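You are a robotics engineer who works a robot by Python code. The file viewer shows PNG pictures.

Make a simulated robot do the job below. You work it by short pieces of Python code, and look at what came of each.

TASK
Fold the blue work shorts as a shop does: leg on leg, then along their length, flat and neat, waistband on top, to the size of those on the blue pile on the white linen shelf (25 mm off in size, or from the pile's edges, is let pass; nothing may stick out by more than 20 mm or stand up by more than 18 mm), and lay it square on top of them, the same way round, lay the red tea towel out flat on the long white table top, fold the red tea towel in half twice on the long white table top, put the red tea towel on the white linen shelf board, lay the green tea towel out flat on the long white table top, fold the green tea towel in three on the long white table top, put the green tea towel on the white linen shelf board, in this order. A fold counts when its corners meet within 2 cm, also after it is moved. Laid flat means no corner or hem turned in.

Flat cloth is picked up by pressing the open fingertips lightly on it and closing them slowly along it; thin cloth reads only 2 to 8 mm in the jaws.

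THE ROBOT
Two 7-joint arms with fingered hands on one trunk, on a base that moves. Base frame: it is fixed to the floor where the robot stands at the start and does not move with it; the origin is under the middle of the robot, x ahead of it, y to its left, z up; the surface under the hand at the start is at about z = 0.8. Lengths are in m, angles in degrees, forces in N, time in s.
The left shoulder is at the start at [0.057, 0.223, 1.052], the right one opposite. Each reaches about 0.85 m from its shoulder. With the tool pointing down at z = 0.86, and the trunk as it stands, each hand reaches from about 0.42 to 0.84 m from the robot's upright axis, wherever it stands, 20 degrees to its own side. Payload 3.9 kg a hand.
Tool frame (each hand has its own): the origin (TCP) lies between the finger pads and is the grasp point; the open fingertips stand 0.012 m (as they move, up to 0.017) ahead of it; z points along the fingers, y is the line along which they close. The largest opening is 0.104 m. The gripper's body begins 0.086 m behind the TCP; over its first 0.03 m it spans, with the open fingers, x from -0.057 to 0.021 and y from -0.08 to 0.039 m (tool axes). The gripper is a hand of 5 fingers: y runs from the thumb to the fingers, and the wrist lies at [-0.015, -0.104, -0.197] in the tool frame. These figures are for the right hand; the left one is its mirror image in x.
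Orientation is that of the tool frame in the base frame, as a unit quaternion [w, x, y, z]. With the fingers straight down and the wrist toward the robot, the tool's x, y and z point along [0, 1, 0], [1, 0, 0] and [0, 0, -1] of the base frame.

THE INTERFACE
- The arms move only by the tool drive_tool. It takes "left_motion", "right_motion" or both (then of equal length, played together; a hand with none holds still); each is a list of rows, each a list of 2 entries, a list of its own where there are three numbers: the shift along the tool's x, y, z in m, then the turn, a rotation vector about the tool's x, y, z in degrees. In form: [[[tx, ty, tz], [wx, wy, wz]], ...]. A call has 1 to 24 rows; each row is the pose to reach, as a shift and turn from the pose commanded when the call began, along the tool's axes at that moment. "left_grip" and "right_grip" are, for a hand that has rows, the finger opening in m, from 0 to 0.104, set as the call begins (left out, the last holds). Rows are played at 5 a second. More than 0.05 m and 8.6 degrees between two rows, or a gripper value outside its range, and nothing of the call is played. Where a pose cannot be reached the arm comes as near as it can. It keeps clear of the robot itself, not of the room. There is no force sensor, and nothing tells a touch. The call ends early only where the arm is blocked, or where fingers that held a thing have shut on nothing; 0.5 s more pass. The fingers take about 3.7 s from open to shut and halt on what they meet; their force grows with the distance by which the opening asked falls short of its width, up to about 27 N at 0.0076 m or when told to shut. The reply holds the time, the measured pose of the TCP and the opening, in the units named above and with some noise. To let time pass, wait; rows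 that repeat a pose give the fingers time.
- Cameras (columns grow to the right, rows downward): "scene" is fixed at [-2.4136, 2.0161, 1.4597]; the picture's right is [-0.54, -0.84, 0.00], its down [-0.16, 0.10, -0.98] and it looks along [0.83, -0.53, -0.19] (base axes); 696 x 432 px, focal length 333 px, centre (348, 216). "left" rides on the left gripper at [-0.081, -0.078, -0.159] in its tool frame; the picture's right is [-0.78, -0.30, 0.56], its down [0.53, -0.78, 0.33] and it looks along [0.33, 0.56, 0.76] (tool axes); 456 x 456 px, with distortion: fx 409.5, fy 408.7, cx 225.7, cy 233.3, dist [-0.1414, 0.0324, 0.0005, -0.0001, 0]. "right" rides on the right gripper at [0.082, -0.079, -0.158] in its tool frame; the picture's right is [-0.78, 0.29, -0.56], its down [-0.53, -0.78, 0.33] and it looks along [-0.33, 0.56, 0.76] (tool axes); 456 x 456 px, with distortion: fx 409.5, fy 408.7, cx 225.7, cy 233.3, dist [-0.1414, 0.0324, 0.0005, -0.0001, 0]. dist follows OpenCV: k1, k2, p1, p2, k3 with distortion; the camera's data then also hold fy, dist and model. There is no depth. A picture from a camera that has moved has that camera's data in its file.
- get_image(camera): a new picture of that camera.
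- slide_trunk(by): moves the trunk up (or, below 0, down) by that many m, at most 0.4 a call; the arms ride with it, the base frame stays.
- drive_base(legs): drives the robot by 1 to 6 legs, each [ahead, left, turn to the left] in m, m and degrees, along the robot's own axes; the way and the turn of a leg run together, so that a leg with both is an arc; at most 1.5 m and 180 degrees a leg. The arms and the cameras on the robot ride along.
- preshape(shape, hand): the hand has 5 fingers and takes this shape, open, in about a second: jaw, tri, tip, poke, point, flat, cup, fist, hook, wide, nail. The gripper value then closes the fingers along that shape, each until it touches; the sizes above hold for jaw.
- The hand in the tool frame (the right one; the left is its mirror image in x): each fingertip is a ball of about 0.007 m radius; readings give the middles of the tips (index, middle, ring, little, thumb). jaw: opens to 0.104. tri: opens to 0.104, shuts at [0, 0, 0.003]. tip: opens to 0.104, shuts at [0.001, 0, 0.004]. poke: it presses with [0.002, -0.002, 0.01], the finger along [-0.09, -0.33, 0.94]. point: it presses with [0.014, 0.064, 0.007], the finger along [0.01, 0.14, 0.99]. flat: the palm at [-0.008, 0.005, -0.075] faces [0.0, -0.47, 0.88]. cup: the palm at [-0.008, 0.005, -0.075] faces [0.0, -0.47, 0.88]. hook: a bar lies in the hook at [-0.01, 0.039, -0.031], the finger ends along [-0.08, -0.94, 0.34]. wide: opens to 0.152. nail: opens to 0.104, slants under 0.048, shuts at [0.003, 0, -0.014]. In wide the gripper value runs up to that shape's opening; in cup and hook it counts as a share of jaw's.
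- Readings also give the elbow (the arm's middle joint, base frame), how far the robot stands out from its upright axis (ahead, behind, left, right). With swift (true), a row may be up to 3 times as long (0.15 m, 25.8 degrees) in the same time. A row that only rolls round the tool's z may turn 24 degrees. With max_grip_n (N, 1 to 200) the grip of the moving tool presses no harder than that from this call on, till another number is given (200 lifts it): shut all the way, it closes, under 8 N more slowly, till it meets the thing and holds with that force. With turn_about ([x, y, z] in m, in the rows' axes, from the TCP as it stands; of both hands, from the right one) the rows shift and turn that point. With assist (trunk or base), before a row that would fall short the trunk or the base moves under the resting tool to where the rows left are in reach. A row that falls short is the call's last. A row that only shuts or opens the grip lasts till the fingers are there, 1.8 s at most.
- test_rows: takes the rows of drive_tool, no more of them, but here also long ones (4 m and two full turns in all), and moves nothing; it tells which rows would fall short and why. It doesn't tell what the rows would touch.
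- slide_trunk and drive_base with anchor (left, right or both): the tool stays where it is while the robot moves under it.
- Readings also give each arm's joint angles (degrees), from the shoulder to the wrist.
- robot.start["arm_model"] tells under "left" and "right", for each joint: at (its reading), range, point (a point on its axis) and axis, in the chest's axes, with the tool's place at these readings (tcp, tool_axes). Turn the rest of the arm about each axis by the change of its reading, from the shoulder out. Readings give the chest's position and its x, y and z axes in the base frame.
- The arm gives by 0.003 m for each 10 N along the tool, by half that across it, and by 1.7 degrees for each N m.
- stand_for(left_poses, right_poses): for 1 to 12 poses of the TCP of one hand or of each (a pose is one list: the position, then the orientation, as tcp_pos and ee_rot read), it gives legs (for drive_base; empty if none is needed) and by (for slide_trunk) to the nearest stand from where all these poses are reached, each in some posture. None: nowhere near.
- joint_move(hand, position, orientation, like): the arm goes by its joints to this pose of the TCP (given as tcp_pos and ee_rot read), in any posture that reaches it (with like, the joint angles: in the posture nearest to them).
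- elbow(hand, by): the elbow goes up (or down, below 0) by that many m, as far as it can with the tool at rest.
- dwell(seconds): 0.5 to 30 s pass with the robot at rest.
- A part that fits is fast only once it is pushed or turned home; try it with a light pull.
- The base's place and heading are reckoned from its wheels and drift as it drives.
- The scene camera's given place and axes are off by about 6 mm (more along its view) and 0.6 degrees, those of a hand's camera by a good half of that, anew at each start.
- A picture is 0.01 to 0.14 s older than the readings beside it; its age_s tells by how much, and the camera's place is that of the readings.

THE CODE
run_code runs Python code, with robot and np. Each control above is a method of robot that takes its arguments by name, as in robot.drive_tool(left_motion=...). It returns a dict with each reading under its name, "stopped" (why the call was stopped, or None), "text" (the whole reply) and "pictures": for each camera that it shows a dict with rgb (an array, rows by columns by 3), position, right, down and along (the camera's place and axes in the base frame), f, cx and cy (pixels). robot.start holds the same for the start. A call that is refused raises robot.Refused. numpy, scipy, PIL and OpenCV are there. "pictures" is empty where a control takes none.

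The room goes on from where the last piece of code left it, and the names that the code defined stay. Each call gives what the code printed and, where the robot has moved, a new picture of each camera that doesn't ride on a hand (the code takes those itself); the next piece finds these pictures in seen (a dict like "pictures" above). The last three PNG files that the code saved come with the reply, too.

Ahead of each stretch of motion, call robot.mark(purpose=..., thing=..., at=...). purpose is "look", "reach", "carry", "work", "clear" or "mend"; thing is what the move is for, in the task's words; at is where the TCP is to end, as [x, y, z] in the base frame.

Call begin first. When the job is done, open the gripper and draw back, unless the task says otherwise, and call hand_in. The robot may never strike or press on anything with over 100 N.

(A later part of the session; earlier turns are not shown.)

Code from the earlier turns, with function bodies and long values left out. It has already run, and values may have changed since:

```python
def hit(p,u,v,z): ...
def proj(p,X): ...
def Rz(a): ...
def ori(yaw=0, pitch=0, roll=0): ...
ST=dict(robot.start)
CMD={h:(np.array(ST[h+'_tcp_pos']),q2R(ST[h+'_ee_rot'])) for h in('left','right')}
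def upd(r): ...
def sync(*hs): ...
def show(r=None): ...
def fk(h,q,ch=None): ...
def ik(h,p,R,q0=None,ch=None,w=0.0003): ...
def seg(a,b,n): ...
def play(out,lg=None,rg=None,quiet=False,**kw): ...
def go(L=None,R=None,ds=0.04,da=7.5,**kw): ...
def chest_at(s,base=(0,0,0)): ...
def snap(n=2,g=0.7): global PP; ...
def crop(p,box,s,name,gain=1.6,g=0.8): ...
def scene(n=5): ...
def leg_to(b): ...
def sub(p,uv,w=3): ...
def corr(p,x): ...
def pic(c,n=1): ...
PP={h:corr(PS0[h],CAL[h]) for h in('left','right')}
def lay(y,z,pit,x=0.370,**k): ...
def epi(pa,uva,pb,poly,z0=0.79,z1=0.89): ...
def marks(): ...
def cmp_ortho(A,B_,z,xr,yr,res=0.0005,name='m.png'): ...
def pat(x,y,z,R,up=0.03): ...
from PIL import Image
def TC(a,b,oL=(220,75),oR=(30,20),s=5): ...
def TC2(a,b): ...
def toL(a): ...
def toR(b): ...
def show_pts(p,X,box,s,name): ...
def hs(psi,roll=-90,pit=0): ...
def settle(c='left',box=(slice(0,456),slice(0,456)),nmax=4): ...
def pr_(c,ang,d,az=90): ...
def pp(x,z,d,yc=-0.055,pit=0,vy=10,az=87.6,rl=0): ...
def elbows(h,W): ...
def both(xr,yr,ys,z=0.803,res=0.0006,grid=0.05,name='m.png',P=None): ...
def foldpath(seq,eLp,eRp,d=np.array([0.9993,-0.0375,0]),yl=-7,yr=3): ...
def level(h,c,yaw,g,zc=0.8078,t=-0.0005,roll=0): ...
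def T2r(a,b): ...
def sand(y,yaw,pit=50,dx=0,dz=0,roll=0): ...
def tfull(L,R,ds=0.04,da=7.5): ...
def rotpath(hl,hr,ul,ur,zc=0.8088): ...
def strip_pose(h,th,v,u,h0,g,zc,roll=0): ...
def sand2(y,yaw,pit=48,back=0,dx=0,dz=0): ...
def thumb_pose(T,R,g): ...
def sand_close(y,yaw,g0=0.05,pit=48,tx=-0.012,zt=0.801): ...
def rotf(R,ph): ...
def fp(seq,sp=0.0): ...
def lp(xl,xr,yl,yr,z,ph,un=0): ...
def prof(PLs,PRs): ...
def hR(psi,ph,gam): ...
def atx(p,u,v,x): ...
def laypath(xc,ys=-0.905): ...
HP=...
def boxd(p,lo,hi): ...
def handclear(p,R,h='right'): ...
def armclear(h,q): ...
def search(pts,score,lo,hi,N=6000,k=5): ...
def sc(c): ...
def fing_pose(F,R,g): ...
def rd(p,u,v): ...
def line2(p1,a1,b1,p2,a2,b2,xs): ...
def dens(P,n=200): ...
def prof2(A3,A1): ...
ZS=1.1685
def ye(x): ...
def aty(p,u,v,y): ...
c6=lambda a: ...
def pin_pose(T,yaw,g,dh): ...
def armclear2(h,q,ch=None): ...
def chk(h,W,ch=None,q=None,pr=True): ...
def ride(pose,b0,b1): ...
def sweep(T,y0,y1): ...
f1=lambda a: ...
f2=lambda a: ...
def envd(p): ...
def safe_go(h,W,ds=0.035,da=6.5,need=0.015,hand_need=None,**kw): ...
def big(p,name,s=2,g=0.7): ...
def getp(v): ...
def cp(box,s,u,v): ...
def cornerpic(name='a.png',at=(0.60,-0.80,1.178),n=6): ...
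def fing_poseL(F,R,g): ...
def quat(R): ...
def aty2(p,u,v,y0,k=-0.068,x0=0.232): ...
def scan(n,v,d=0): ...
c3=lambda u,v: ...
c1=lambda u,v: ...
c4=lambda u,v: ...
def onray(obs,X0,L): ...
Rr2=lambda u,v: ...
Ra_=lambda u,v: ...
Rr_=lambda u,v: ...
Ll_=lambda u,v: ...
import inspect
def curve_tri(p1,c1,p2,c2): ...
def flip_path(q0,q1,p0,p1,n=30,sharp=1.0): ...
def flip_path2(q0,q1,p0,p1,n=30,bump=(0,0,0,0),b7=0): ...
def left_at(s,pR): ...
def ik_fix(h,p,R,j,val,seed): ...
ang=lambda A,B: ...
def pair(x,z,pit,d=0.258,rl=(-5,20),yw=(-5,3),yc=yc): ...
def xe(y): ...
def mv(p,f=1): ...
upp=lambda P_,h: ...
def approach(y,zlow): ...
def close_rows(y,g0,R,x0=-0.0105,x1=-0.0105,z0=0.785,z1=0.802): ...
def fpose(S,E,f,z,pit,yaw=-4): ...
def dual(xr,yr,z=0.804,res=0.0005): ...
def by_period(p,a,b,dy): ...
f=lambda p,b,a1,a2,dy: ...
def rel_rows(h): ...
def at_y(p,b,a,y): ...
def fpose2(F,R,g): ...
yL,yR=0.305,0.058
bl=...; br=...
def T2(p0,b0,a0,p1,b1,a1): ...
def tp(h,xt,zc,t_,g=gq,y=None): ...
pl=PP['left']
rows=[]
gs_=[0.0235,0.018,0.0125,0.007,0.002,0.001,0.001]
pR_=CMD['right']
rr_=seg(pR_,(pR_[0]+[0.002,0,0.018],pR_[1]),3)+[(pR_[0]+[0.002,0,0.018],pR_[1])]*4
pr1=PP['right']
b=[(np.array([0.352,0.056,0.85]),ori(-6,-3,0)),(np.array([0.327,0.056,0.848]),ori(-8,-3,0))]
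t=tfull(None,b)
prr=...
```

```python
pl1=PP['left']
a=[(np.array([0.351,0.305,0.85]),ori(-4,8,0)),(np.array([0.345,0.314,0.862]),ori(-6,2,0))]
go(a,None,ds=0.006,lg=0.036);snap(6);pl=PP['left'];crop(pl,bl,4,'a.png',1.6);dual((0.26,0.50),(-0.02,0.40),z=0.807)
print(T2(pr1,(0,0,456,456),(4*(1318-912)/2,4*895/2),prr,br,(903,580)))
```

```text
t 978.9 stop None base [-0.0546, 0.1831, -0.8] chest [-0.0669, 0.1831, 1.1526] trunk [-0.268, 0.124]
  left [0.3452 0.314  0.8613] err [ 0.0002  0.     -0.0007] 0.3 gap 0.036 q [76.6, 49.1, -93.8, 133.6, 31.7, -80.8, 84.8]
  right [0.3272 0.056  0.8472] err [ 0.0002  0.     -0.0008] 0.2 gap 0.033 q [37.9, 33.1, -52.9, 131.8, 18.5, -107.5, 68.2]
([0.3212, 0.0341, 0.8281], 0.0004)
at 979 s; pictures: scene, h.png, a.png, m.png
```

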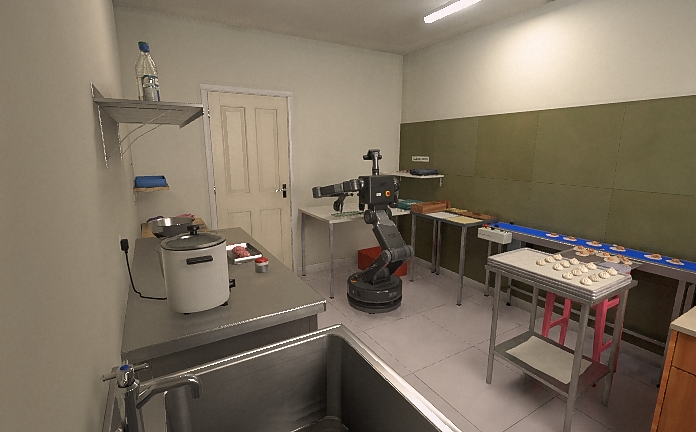

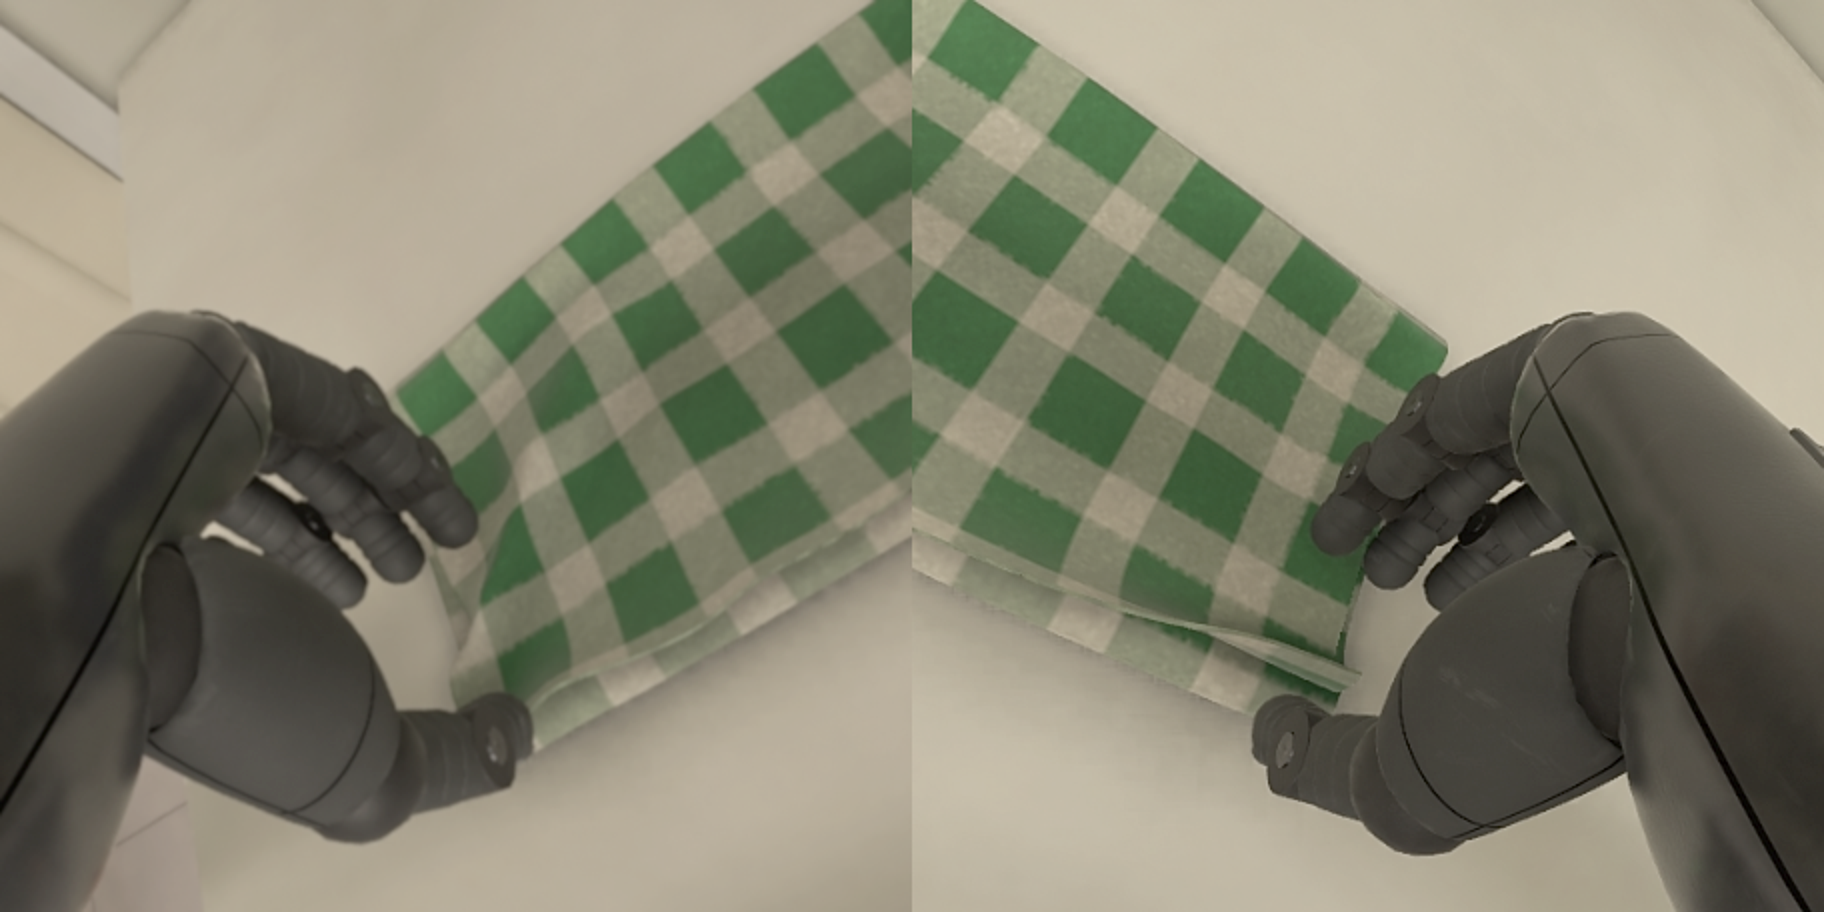

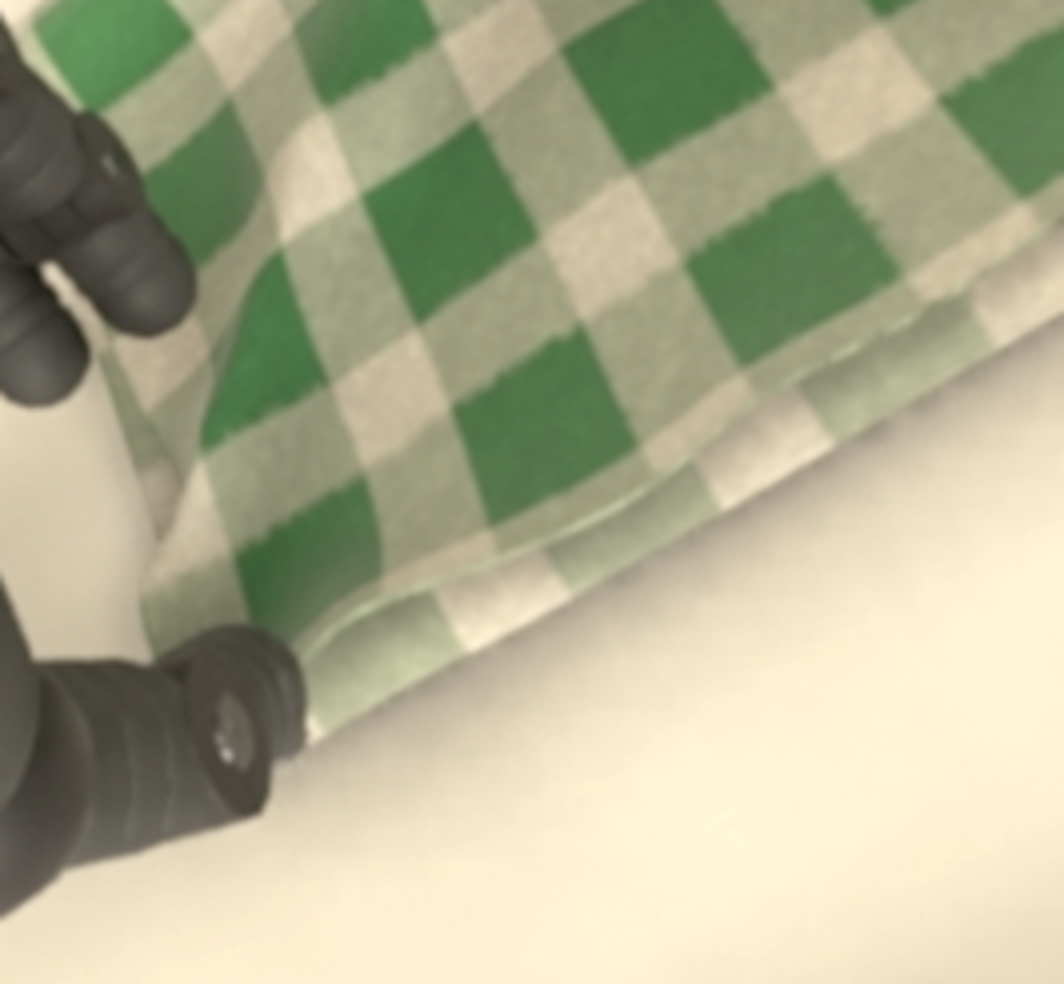

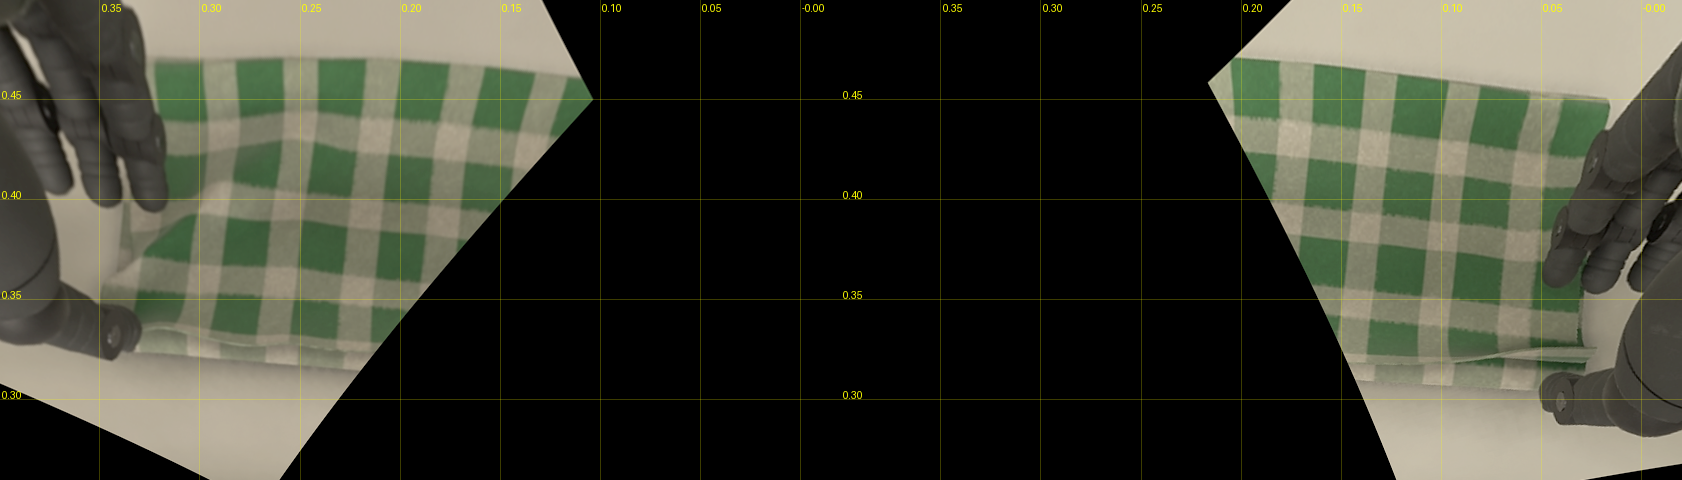

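```python
Rl_=ori(-6,-9,0);Rr_=ori(-7,-9,0)
a=[fpose2([x,y,z],Rl_,0.036) for x,y,z in[(0.358,0.319,0.838),(0.345,0.320,0.827),(0.336,0.321,0.820),(0.334,0.321,0.8125),(0.334,0.321,0.8125),(0.332,0.321,0.84)]]
b=[fpose2([x,y,z],Rr_,0.033) for x,y,z in[(0.338,0.050,0.829),(0.322,0.052,0.826),(0.311,0.053,0.820),(0.309,0.053,0.8125),(0.309,0.053,0.8125),(0.307,0.053,0.84)]]
a.append((np.array([0.365,0.30,0.885]),ori(-6,0,0)));b.append((np.array([0.345,0.065,0.885]),ori(-7,0,0)))
t=tfull(a,b);print(t)
if t.startswith('every'):
    robot.mark(purpose='mend',thing='green tea towel',at=[0.30,0.18,0.82])
    go(a,b,ds=[0.012,0.006,0.005,0.004,0.004,0.012,0.025],max_grip_n=27);snap(6);dual((0.26,0.50),(-0.02,0.40),z=0.807)
```

```text
every row is in reach
t 982.8 stop None base [-0.0546, 0.1831, -0.8] chest [-0.0667, 0.183, 1.1532] trunk [-0.268, 0.124]
  left [0.3659 0.3002 0.8842] err [ 0.0009  0.0002 -0.0008] 0.2 gap 0.036 q [80.1, 45.7, -90.2, 129.0, 40.4, -81.5, 81.3]
  right [0.3458 0.0649 0.8842] err [ 0.0008 -0.0001 -0.0008] 0.3 gap 0.033 q [43.5, 30.2, -51.9, 131.4, 20.2, -111.1, 66.6]
at 983 s; pictures: scene, h.png, m.png
```

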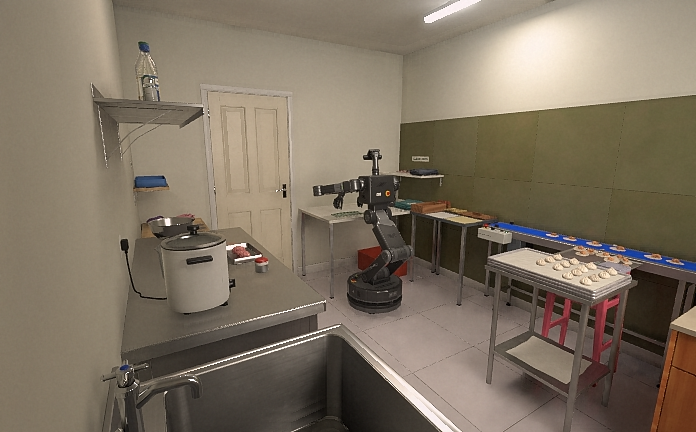

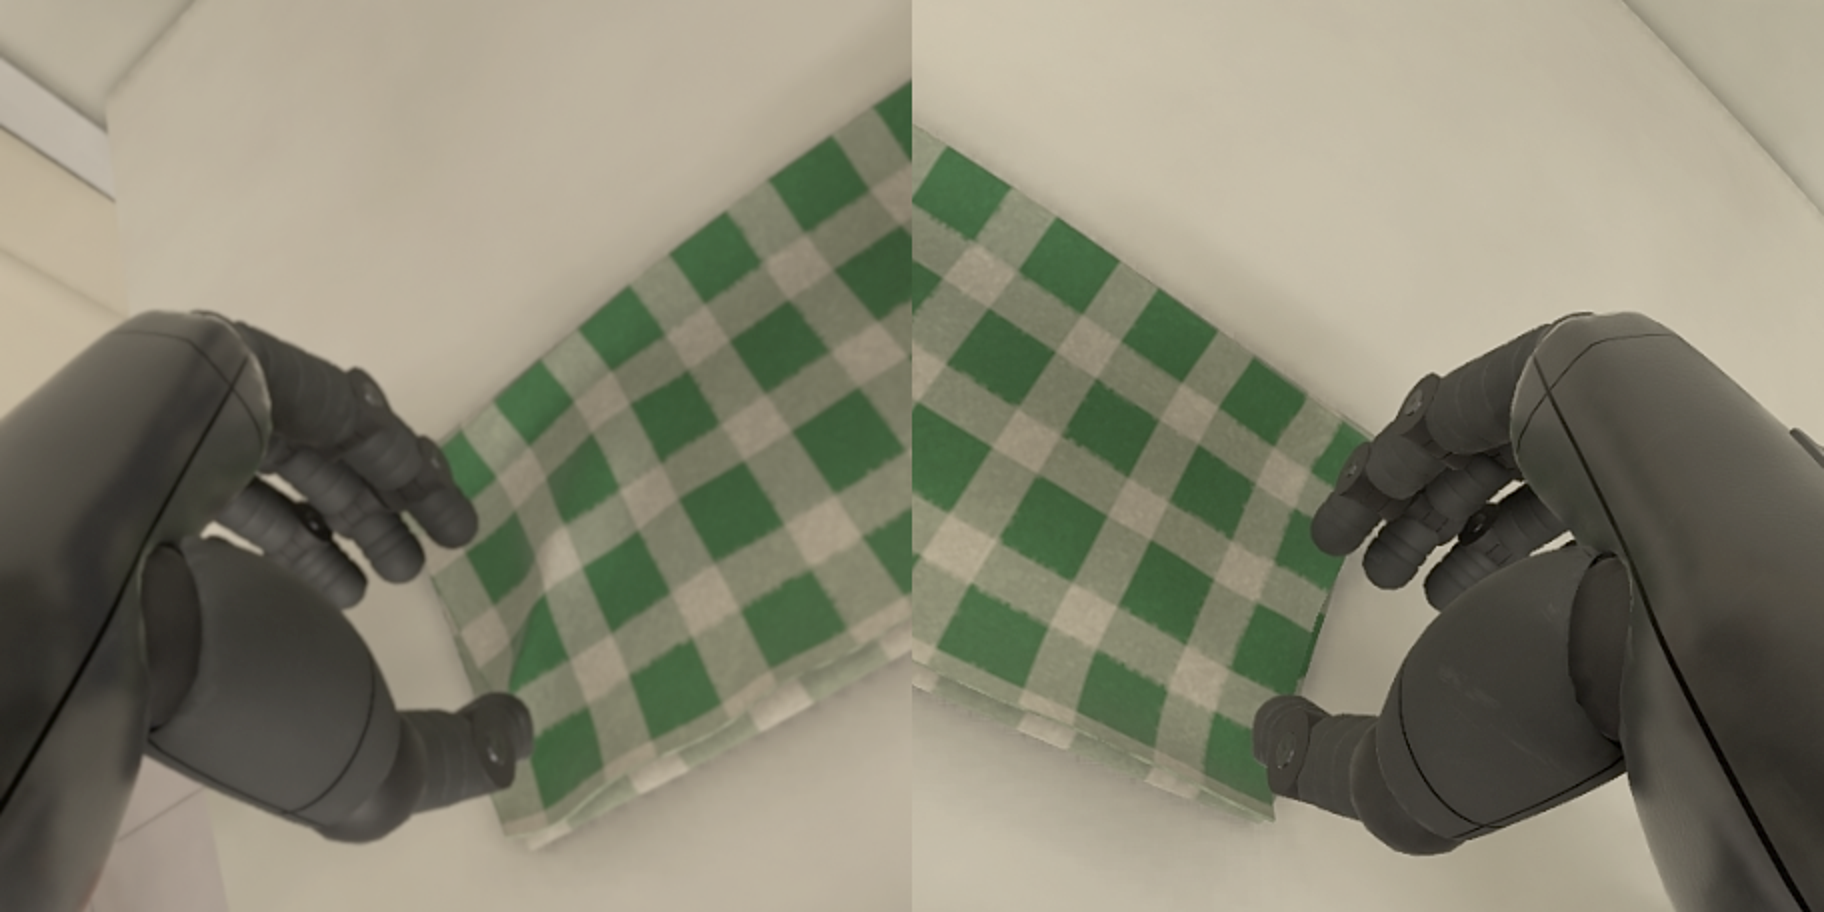

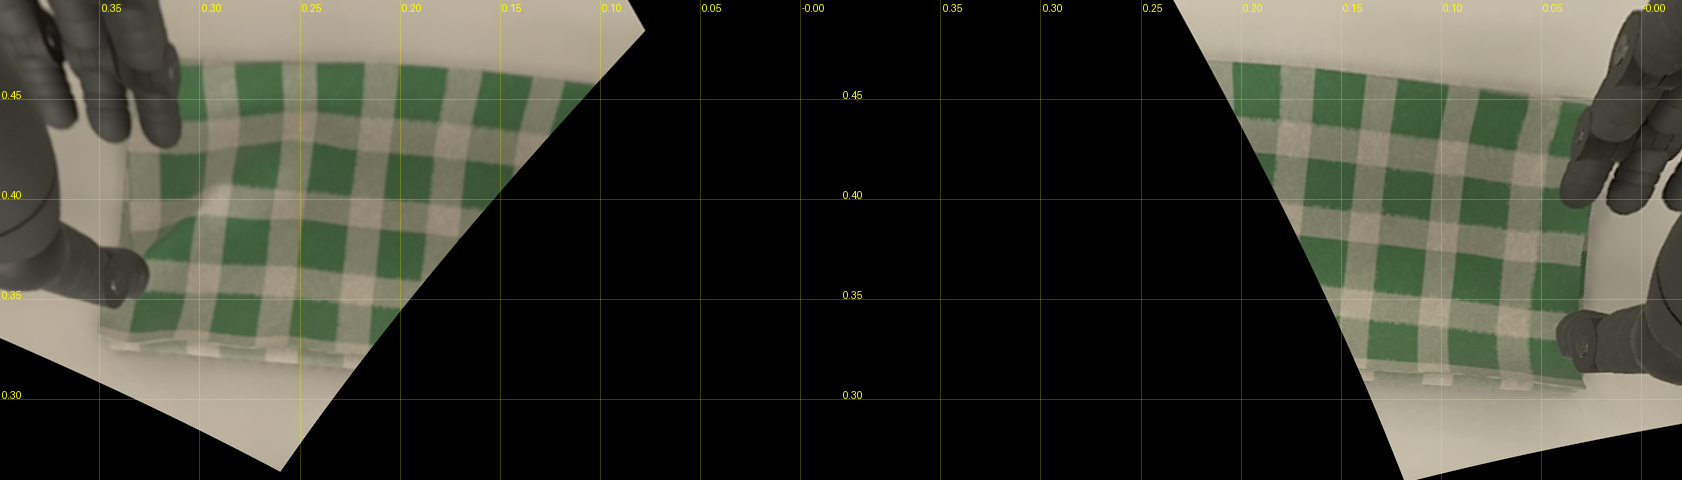

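```python
snap(8);crop(PP['left'],(230,350,330,440),10,'a.png',1.6);crop(PP['right'],(110,350,210,440),10,'b.png',1.6)
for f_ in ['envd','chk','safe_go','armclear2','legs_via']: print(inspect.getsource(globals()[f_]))
print(HP)
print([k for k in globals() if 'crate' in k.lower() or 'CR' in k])
```

```text
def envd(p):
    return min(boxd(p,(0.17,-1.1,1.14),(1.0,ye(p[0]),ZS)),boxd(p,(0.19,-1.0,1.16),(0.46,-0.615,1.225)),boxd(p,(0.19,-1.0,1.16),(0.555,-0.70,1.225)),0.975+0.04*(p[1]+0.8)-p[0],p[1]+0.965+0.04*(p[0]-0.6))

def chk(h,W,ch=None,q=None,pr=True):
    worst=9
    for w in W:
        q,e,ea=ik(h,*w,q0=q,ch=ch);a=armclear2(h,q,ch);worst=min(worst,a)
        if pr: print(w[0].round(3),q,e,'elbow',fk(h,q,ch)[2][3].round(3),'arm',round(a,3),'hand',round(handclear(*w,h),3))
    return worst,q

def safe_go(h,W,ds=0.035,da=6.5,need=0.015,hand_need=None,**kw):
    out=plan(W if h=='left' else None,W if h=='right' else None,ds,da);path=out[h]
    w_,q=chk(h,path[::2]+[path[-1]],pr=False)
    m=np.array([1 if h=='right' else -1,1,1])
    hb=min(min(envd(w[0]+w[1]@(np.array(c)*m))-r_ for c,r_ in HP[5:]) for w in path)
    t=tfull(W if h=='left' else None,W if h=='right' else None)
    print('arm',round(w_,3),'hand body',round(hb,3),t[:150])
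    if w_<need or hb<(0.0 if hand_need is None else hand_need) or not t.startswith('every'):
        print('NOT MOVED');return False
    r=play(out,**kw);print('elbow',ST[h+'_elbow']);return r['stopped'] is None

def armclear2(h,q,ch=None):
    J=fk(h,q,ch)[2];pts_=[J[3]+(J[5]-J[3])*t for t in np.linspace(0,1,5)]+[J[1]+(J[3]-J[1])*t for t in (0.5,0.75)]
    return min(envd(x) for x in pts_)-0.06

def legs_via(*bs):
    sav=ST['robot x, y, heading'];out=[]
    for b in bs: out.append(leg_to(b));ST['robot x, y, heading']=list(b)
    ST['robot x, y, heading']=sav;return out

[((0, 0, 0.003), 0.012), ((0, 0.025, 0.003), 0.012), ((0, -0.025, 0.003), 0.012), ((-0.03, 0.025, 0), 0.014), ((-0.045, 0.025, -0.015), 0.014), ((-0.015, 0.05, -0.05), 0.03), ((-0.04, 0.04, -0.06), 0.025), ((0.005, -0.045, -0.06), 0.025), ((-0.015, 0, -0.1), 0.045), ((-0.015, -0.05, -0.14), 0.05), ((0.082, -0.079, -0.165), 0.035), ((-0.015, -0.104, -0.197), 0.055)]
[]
at 983 s; pictures: h.png, a.png, b.png
```

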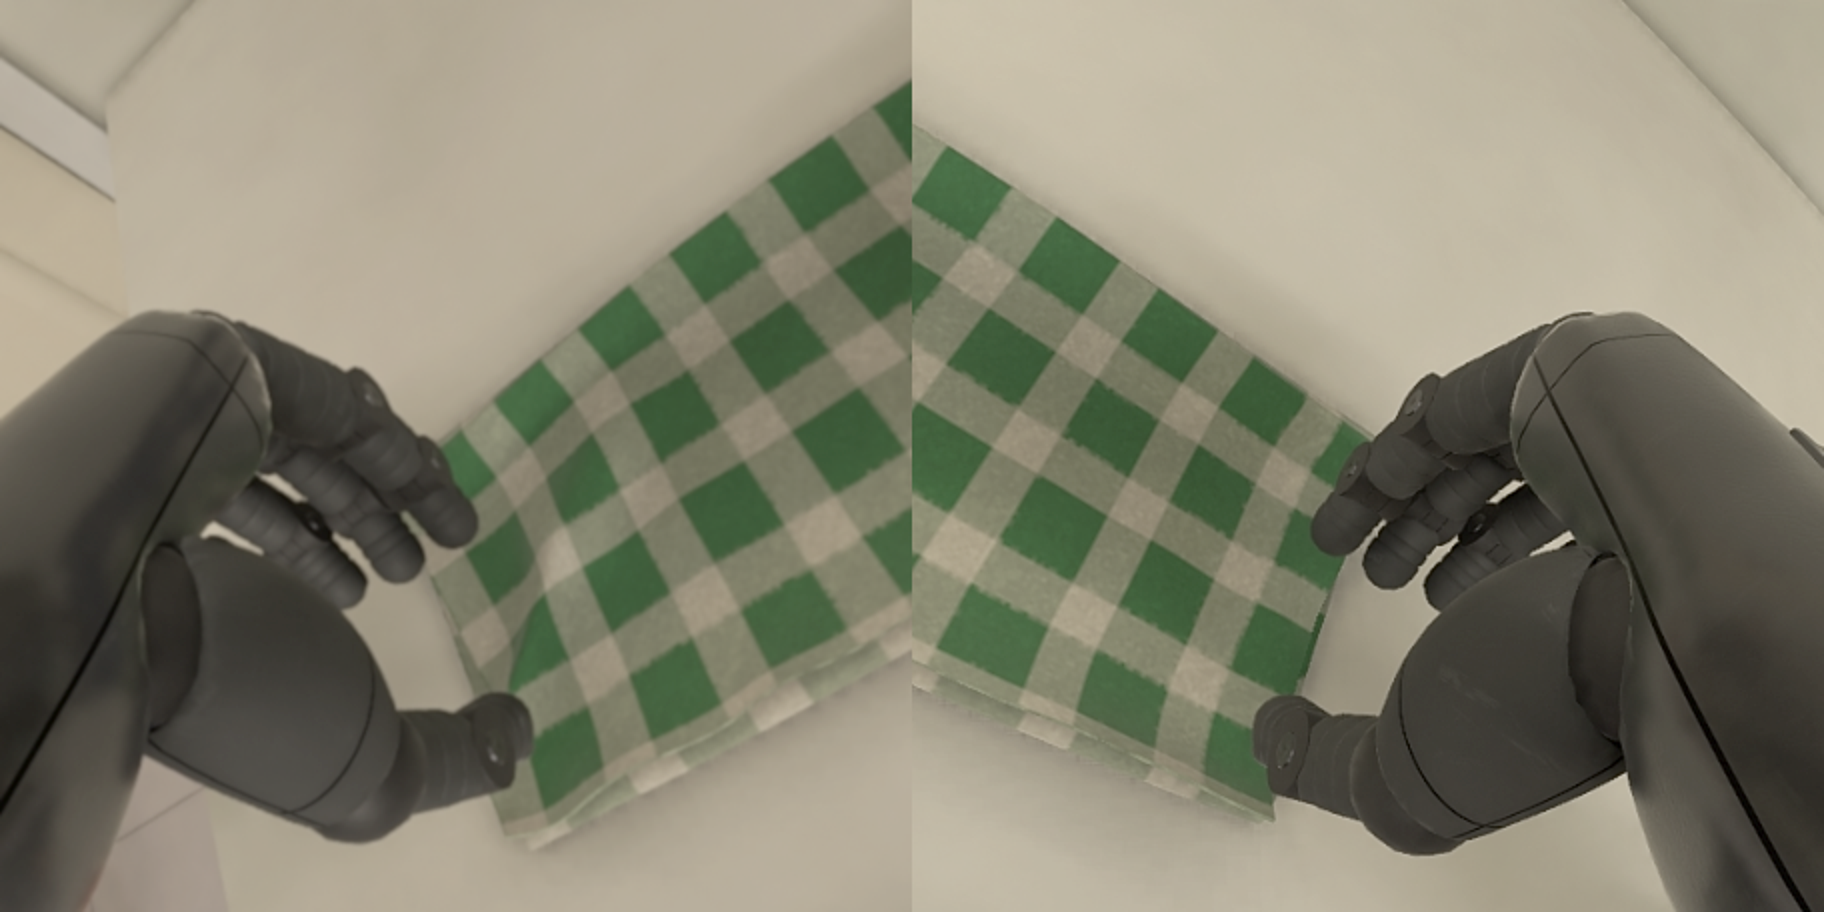

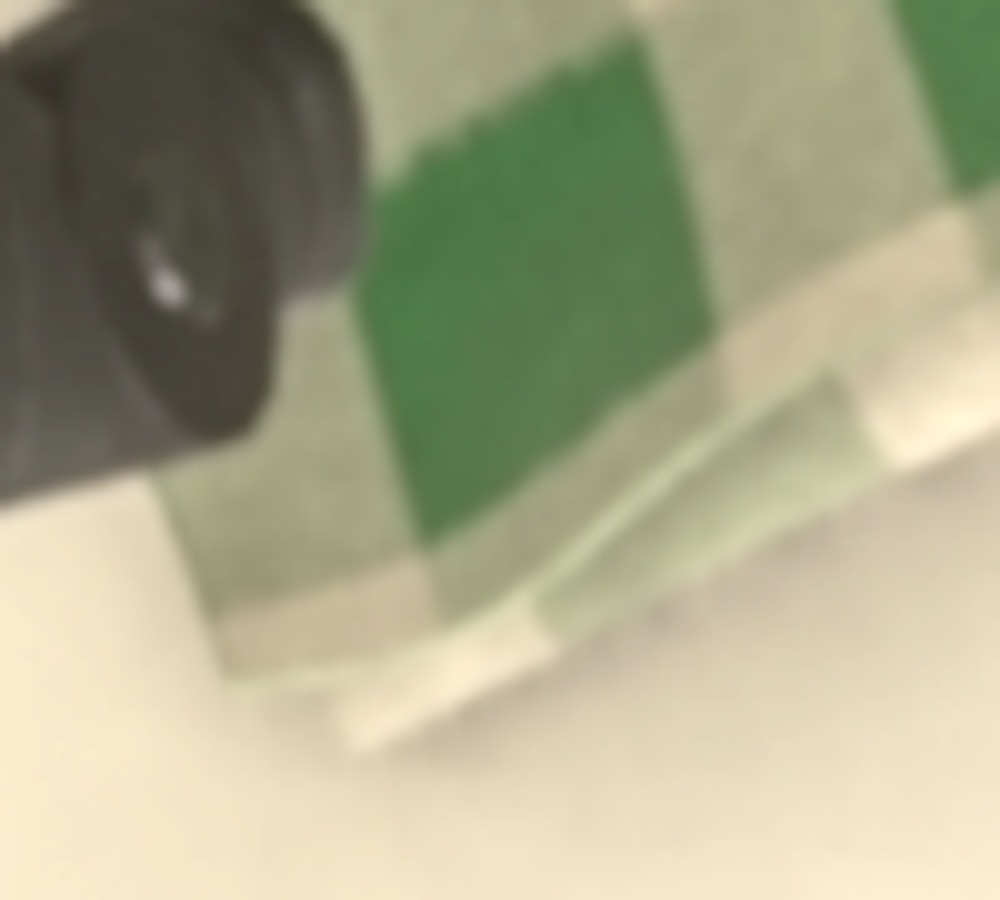

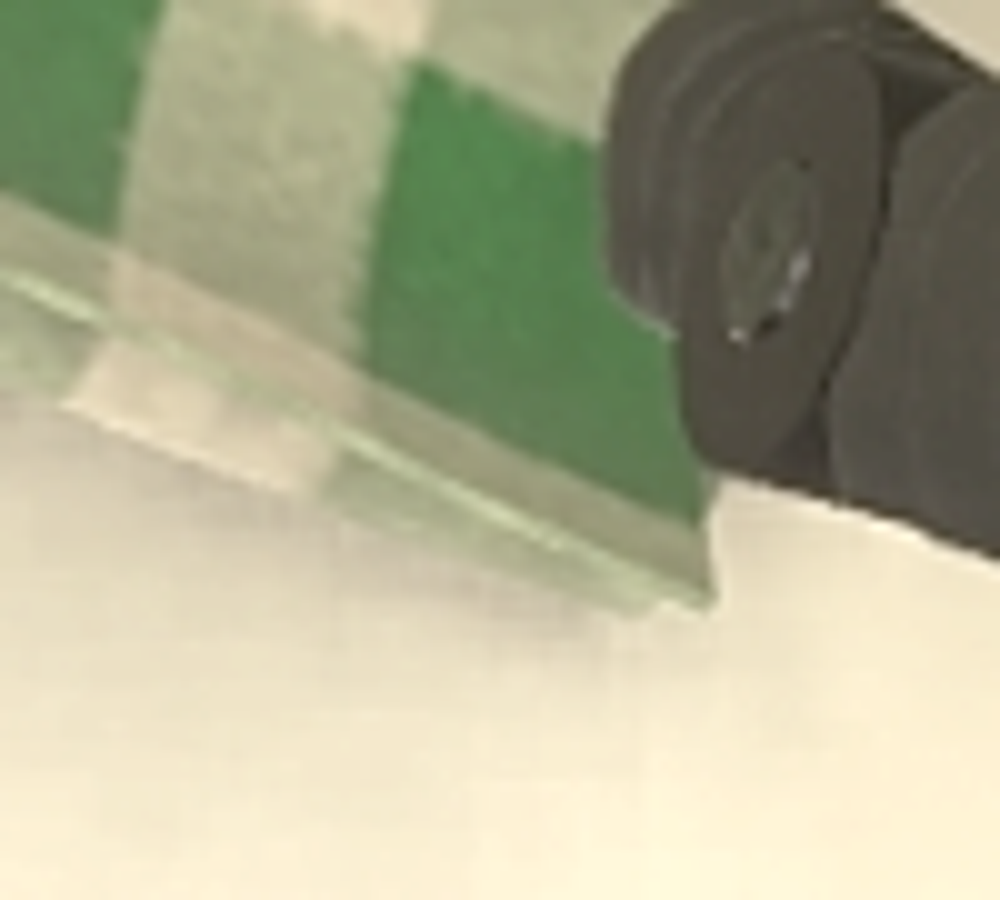

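```python
s=scene(5);u,v=proj(s,np.array([[0.3,-0.35,0.2]]))[0];crop(s,(int(u)-60,int(v)-50,int(u)+60,int(v)+60),8,'c.png',gain=1.3)
# max shoulder-wrist distance
for q4 in(5,10,15,20,30,40):
    J=fk('left',[80,20,-90,q4,80,-60,30])[2];print(q4,np.linalg.norm(J[5]-J[1]).round(4),end=' ')
def sh(h,b): return fk(h,[80,20,-90,40,80,-60,30],chest_at(0.213,b))[2][1]
print(sh('left',(0,0,0)),sh('right',(0,0,0)))
def wrist(h,p,R): return p+R@np.array([0.015 if h=='left' else -0.015,-0.104,-0.197])
def grips(xr,phi,d,inset,over=0.0):
    ax=Rz(phi)@np.array([1,0,0.]);nf=Rz(phi)@np.array([0,-1,0.])
    # right-near corner of the towel at (xr, ye+over)
    c=np.array([xr,ye(xr)+over,ZS+0.011])
    gR=c+ax*inset+nf*0.014;gL=gR+ax*d
    return gL,gR,nf
best=[]
for phi in(-2,6,12,18):
  for d in(0.18,0.21,0.24):
    inset=(0.312-d)/2
    gL,gR,nf=grips(0.565,phi,d,inset,0.022-inset*np.sin(np.radians(phi+2.3)))
    bb=(9,)
    for bh in range(-80,-35,3):
      b=(0.06,-0.20,bh);sl,sr=sh('left',b),sh('right',b)
      for dL in(0,10,20,30):
        for dR in(20,30,40):
          if dR<dL: continue
          m=0
          for h,g,dd,s_ in(('left',gL,dL,sl),('right',gR,dR,sr)):
            for off,pit in((nf*0.07+[0,0,0.11],62),(nf*0,50)):
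                m=max(m,np.linalg.norm(wrist(h,g+off,ori(-90+phi+dd,pit,0))-s_))
          if m<bb[0]: bb=(round(m,3),bh,dL,dR)
    print(phi,d,gL.round(3),gR.round(3),bb)
```

```text
5 0.6311 10 0.6311 15 0.6298 20 0.6274 30 0.6189 40 0.6057 [0.00700073 0.221509   1.27625415] [ 0.00701528 -0.224591    1.27614252]
-2 0.18 [ 0.81  -0.626  1.18 ] [ 0.63  -0.619  1.18 ] (np.float64(0.631), -56, 30, 40)
-2 0.21 [ 0.825 -0.626  1.18 ] [ 0.615 -0.619  1.18 ] (np.float64(0.626), -59, 30, 40)
-2 0.24 [ 0.84  -0.627  1.18 ] [ 0.6   -0.618  1.18 ] (np.float64(0.625), -62, 30, 40)
6 0.18 [ 0.811 -0.601  1.18 ] [ 0.632 -0.619  1.18 ] (np.float64(0.619), -53, 30, 40)
6 0.21 [ 0.826 -0.597  1.18 ] [ 0.617 -0.619  1.18 ] (np.float64(0.614), -56, 30, 40)
6 0.24 [ 0.841 -0.593  1.18 ] [ 0.602 -0.618  1.18 ] (np.float64(0.61), -59, 30, 40)
12 0.18 [ 0.809 -0.582  1.18 ] [ 0.632 -0.619  1.18 ] (np.float64(0.611), -50, 30, 40)
12 0.21 [ 0.823 -0.575  1.18 ] [ 0.618 -0.618  1.18 ] (np.float64(0.606), -53, 30, 40)
12 0.24 [ 0.838 -0.568  1.18 ] [ 0.603 -0.618  1.18 ] (np.float64(0.602), -56, 30, 40)
18 0.18 [ 0.803 -0.563  1.18 ] [ 0.632 -0.619  1.18 ] (np.float64(0.607), -47, 30, 40)
18 0.21 [ 0.818 -0.553  1.18 ] [ 0.618 -0.618  1.18 ] (np.float64(0.6), -50, 30, 40)
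18 0.24 [ 0.832 -0.543  1.18 ] [ 0.604 -0.617  1.18 ] (np.float64(0.593), -53, 30, 40)
at 983 s; pictures: c.png
```

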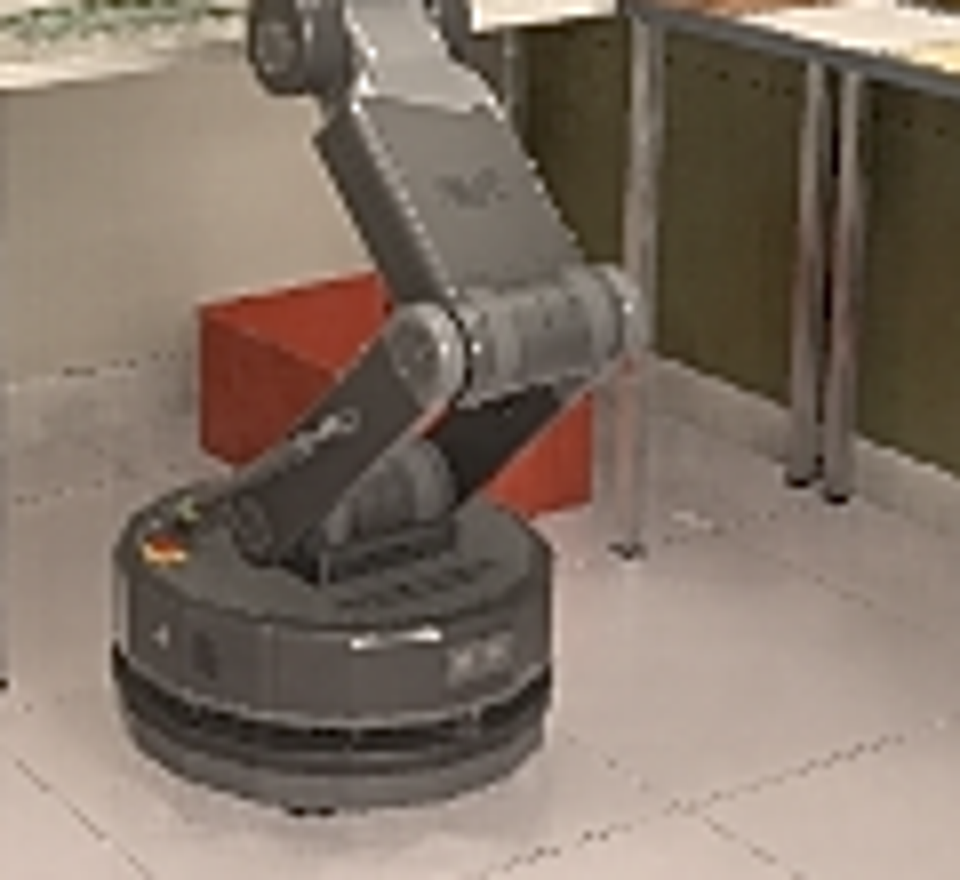

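```python
d=0.235;inset=(0.312-d)/2;dL,dR=28,38
def lay_poses(phi,xr=0.568,over=-0.004):
    ax=Rz(phi)@np.array([1,0,0.]);nf=Rz(phi)@np.array([0,-1,0.])
    c=np.array([xr,ye(xr)+over,ZS+0.024]);gR=c+ax*inset+nf*0.018;gL=gR+ax*d
    seq=[(0.025,0.125,64),(0.01,0.07,60),(-0.015,0.02,54),(0,0,50)]
    return [(gL+nf*f_+[0,0,z],ori(-90+phi+dL,p_,0)) for f_,z,p_ in seq],[(gR+nf*f_+[0,0,z],ori(-90+phi+dR,p_,0)) for f_,z,p_ in seq]
for phi in(-2.5,2):
  LL,RR=lay_poses(phi)
  for b in[(0.044,-0.186,-58),(0.044,-0.186,-62),(0.06,-0.2,-58),(0.06,-0.2,-62)]:
    print(phi,b,[round(float(np.linalg.norm(wrist('left',*w)-sh('left',b))),3) for w in LL],[round(float(np.linalg.norm(wrist('right',*w)-sh('right',b))),3) for w in RR])
yLp,yRp=0.34-inset,0.028+inset
for b in[(-0.19,0.158,-3.7),(-0.2,0.10,5),(-0.19,0.04,15)]:
    ch=chest_at(0.088,b);out=[]
    for h,y,dd in(('left',yLp,dL),('right',yRp,dR)):
        for T,g in(([xe(y)-0.045,y,0.775],0.06),([xe(y)-0.0105,y,0.802],0.001)):
            q,e,ea=ik(h,*thumb_pose(T,ori(-3.7+dd,48,0),g),[55,45,-100,125,-40,-85,105],ch);out.append((q.tolist(),e,ea))
    print(b);[print('   ',o) for o in out]
```

```text
-2.5 (0.044, -0.186, -58) [0.659, 0.65, 0.639, 0.65] [0.636, 0.631, 0.628, 0.634]
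-2.5 (0.044, -0.186, -62) [0.645, 0.636, 0.625, 0.636] [0.648, 0.643, 0.64, 0.645]
-2.5 (0.06, -0.2, -58) [0.638, 0.629, 0.618, 0.629] [0.616, 0.612, 0.609, 0.615]
-2.5 (0.06, -0.2, -62) [0.624, 0.615, 0.604, 0.615] [0.628, 0.624, 0.621, 0.626]
2 (0.044, -0.186, -58) [0.641, 0.63, 0.618, 0.63] [0.629, 0.623, 0.618, 0.625]
2 (0.044, -0.186, -62) [0.627, 0.616, 0.604, 0.616] [0.641, 0.635, 0.63, 0.637]
2 (0.06, -0.2, -58) [0.619, 0.609, 0.597, 0.609] [0.61, 0.604, 0.599, 0.606]
2 (0.06, -0.2, -62) [0.605, 0.595, 0.583, 0.595] [0.622, 0.616, 0.61, 0.618]
(-0.19, 0.158, -3.7)
    ([28.0, 34.0, -82.0, 120.0, -58.0, -110.0, 93.0], 0.0, 0.0)
    ([33.0, 33.0, -85.0, 118.0, -53.0, -112.0, 94.0], 0.0, 0.0)
    ([58.0, 51.0, -112.0, 121.0, -66.0, -52.0, 118.0], 0.0, 0.0)
    ([59.0, 52.0, -110.0, 120.0, -66.0, -49.0, 121.0], 0.0, 0.0)
(-0.2, 0.1, 5)
    ([35.0, 39.0, -86.0, 119.0, -51.0, -101.0, 98.0], 0.0, 0.0)
    ([39.0, 37.0, -88.0, 117.0, -48.0, -102.0, 98.0], 0.0, 0.0)
    ([56.0, 47.0, -112.0, 123.0, -60.0, -64.0, 112.0], 0.0, 0.0)
    ([57.0, 49.0, -111.0, 122.0, -59.0, -60.0, 114.0], 0.0, 0.0)
(-0.19, 0.04, 15)
    ([48.0, 41.0, -98.0, 117.0, -45.0, -94.0, 105.0], 0.0, 0.0)
    ([51.0, 39.0, -99.0, 115.0, -42.0, -94.0, 105.0], 0.0, 0.0)
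    ([50.0, 43.0, -110.0, 124.0, -57.0, -77.0, 106.0], 0.0, 0.0)
    ([53.0, 46.0, -110.0, 124.0, -56.0, -74.0, 108.0], 0.0, 0.0)
at 983 s; pictures: none, as the robot has not moved
```

```python
u,v=proj(s,np.array([[0.3,-0.35,0.2]]))[0];bx_=(int(u)-60,int(v)-50,int(u)+60,int(v)+60)
for nm,a in[('leg',(628,552)),('leg2',(802,482)),('leg3',(838,497)),('crate R',(592,503)),('crate L',(203,450)),('base left',(112,700)),('base right',(552,690)),('base bottom',(335,812))]:
    print(nm,hit(s,*cp(bx_,8,*a),0.0 if 'base' not in nm or 'bottom' in nm else 0.08).round(3))
print(ST['robot x, y, heading'])
P_=np.array([[0.044,-0.186,0.0]])+0.26*np.array([[np.cos(t),np.sin(t),0] for t in np.linspace(0,6.28,24)])
im=Image.open('c.png').convert('RGB');from PIL import ImageDraw;dr=ImageDraw.Draw(im)
b0=ST['robot x, y, heading']
for PTS,col in((P_,'yellow'),(P_-[0.044-b0[0],-0.186-b0[1],-0.03],'cyan')):
    uv=proj(s,PTS);uv=[((a+.5-bx_[0])*8,(b+.5-bx_[1])*8) for a,b in uv];dr.line(uv+uv[:1],fill=col,width=2)
im.save('c.png')
```

```text
leg [ 0.164 -0.491  0.   ]
leg2 [ 0.218 -0.896  0.   ]
leg3 [ 0.146 -0.894  0.   ]
crate R [ 0.331 -0.577  0.   ]
crate L [ 0.834 -0.228 -0.   ]
base left [0.031 0.456 0.08 ]
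base right [-0.235  0.012  0.08 ]
base bottom [-0.208  0.311  0.   ]
[-0.0546, 0.1831, -0.8]
at 983 s; pictures: c.png
```

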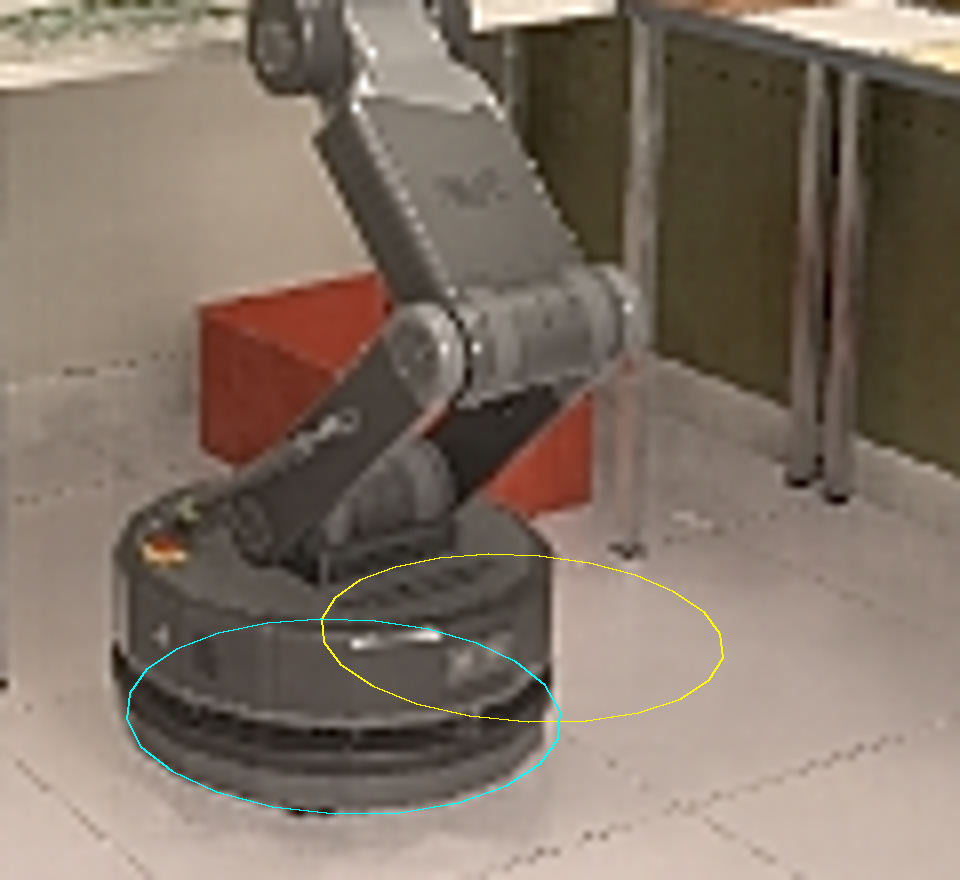

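```python
dL,dR=34,44
for s_,bh in((0.15,-60),(0.13,-60),(0.13,-58)):
    b=(0.052,-0.193,bh);shh=lambda h:fk(h,[80,20,-90,40,80,-60,30],chest_at(s_,b))[2][1]
    LL,RR=lay_poses(-2.5);print(s_,bh,[round(float(np.linalg.norm(wrist('left',*w)-shh('left'))),3) for w in LL],[round(float(np.linalg.norm(wrist('right',*w)-shh('right'))),3) for w in RR])
bp=(-0.19,0.05,14);print(leg_to(bp))
robot.mark(purpose='reach',thing='green tea towel',at=[0.40,0.16,0.815])
r=robot.drive_base(legs=[leg_to(bp)]);upd(r);sync('left','right');show();snap(4);dual((0.17,0.50),(-0.02,0.40),z=0.803)
```

```text
0.15 -60 [0.624, 0.61, 0.596, 0.607] [0.617, 0.607, 0.601, 0.607]
0.13 -60 [0.623, 0.608, 0.593, 0.604] [0.617, 0.606, 0.599, 0.605]
0.13 -58 [0.63, 0.615, 0.6, 0.611] [0.61, 0.6, 0.593, 0.598]
[-0.15021808657131855, -0.1169803757985395, 14.8]
t 984.9 stop None base [-0.1853, 0.0453, 14.2] chest [-0.1995, 0.046, 1.1532] trunk [-0.268, 0.123]
  left [0.189  0.2693 0.8846] err [0. 0. 0.] 0.0 gap 0.036 q [80.0, 45.6, -90.2, 129.1, 40.4, -81.5, 81.3]
  right [0.2298 0.037  0.8847] err [0. 0. 0.] 0.0 gap 0.033 q [43.4, 30.3, -51.9, 131.5, 20.1, -110.9, 66.7]
at 985 s; pictures: scene, h.png, m.png
```

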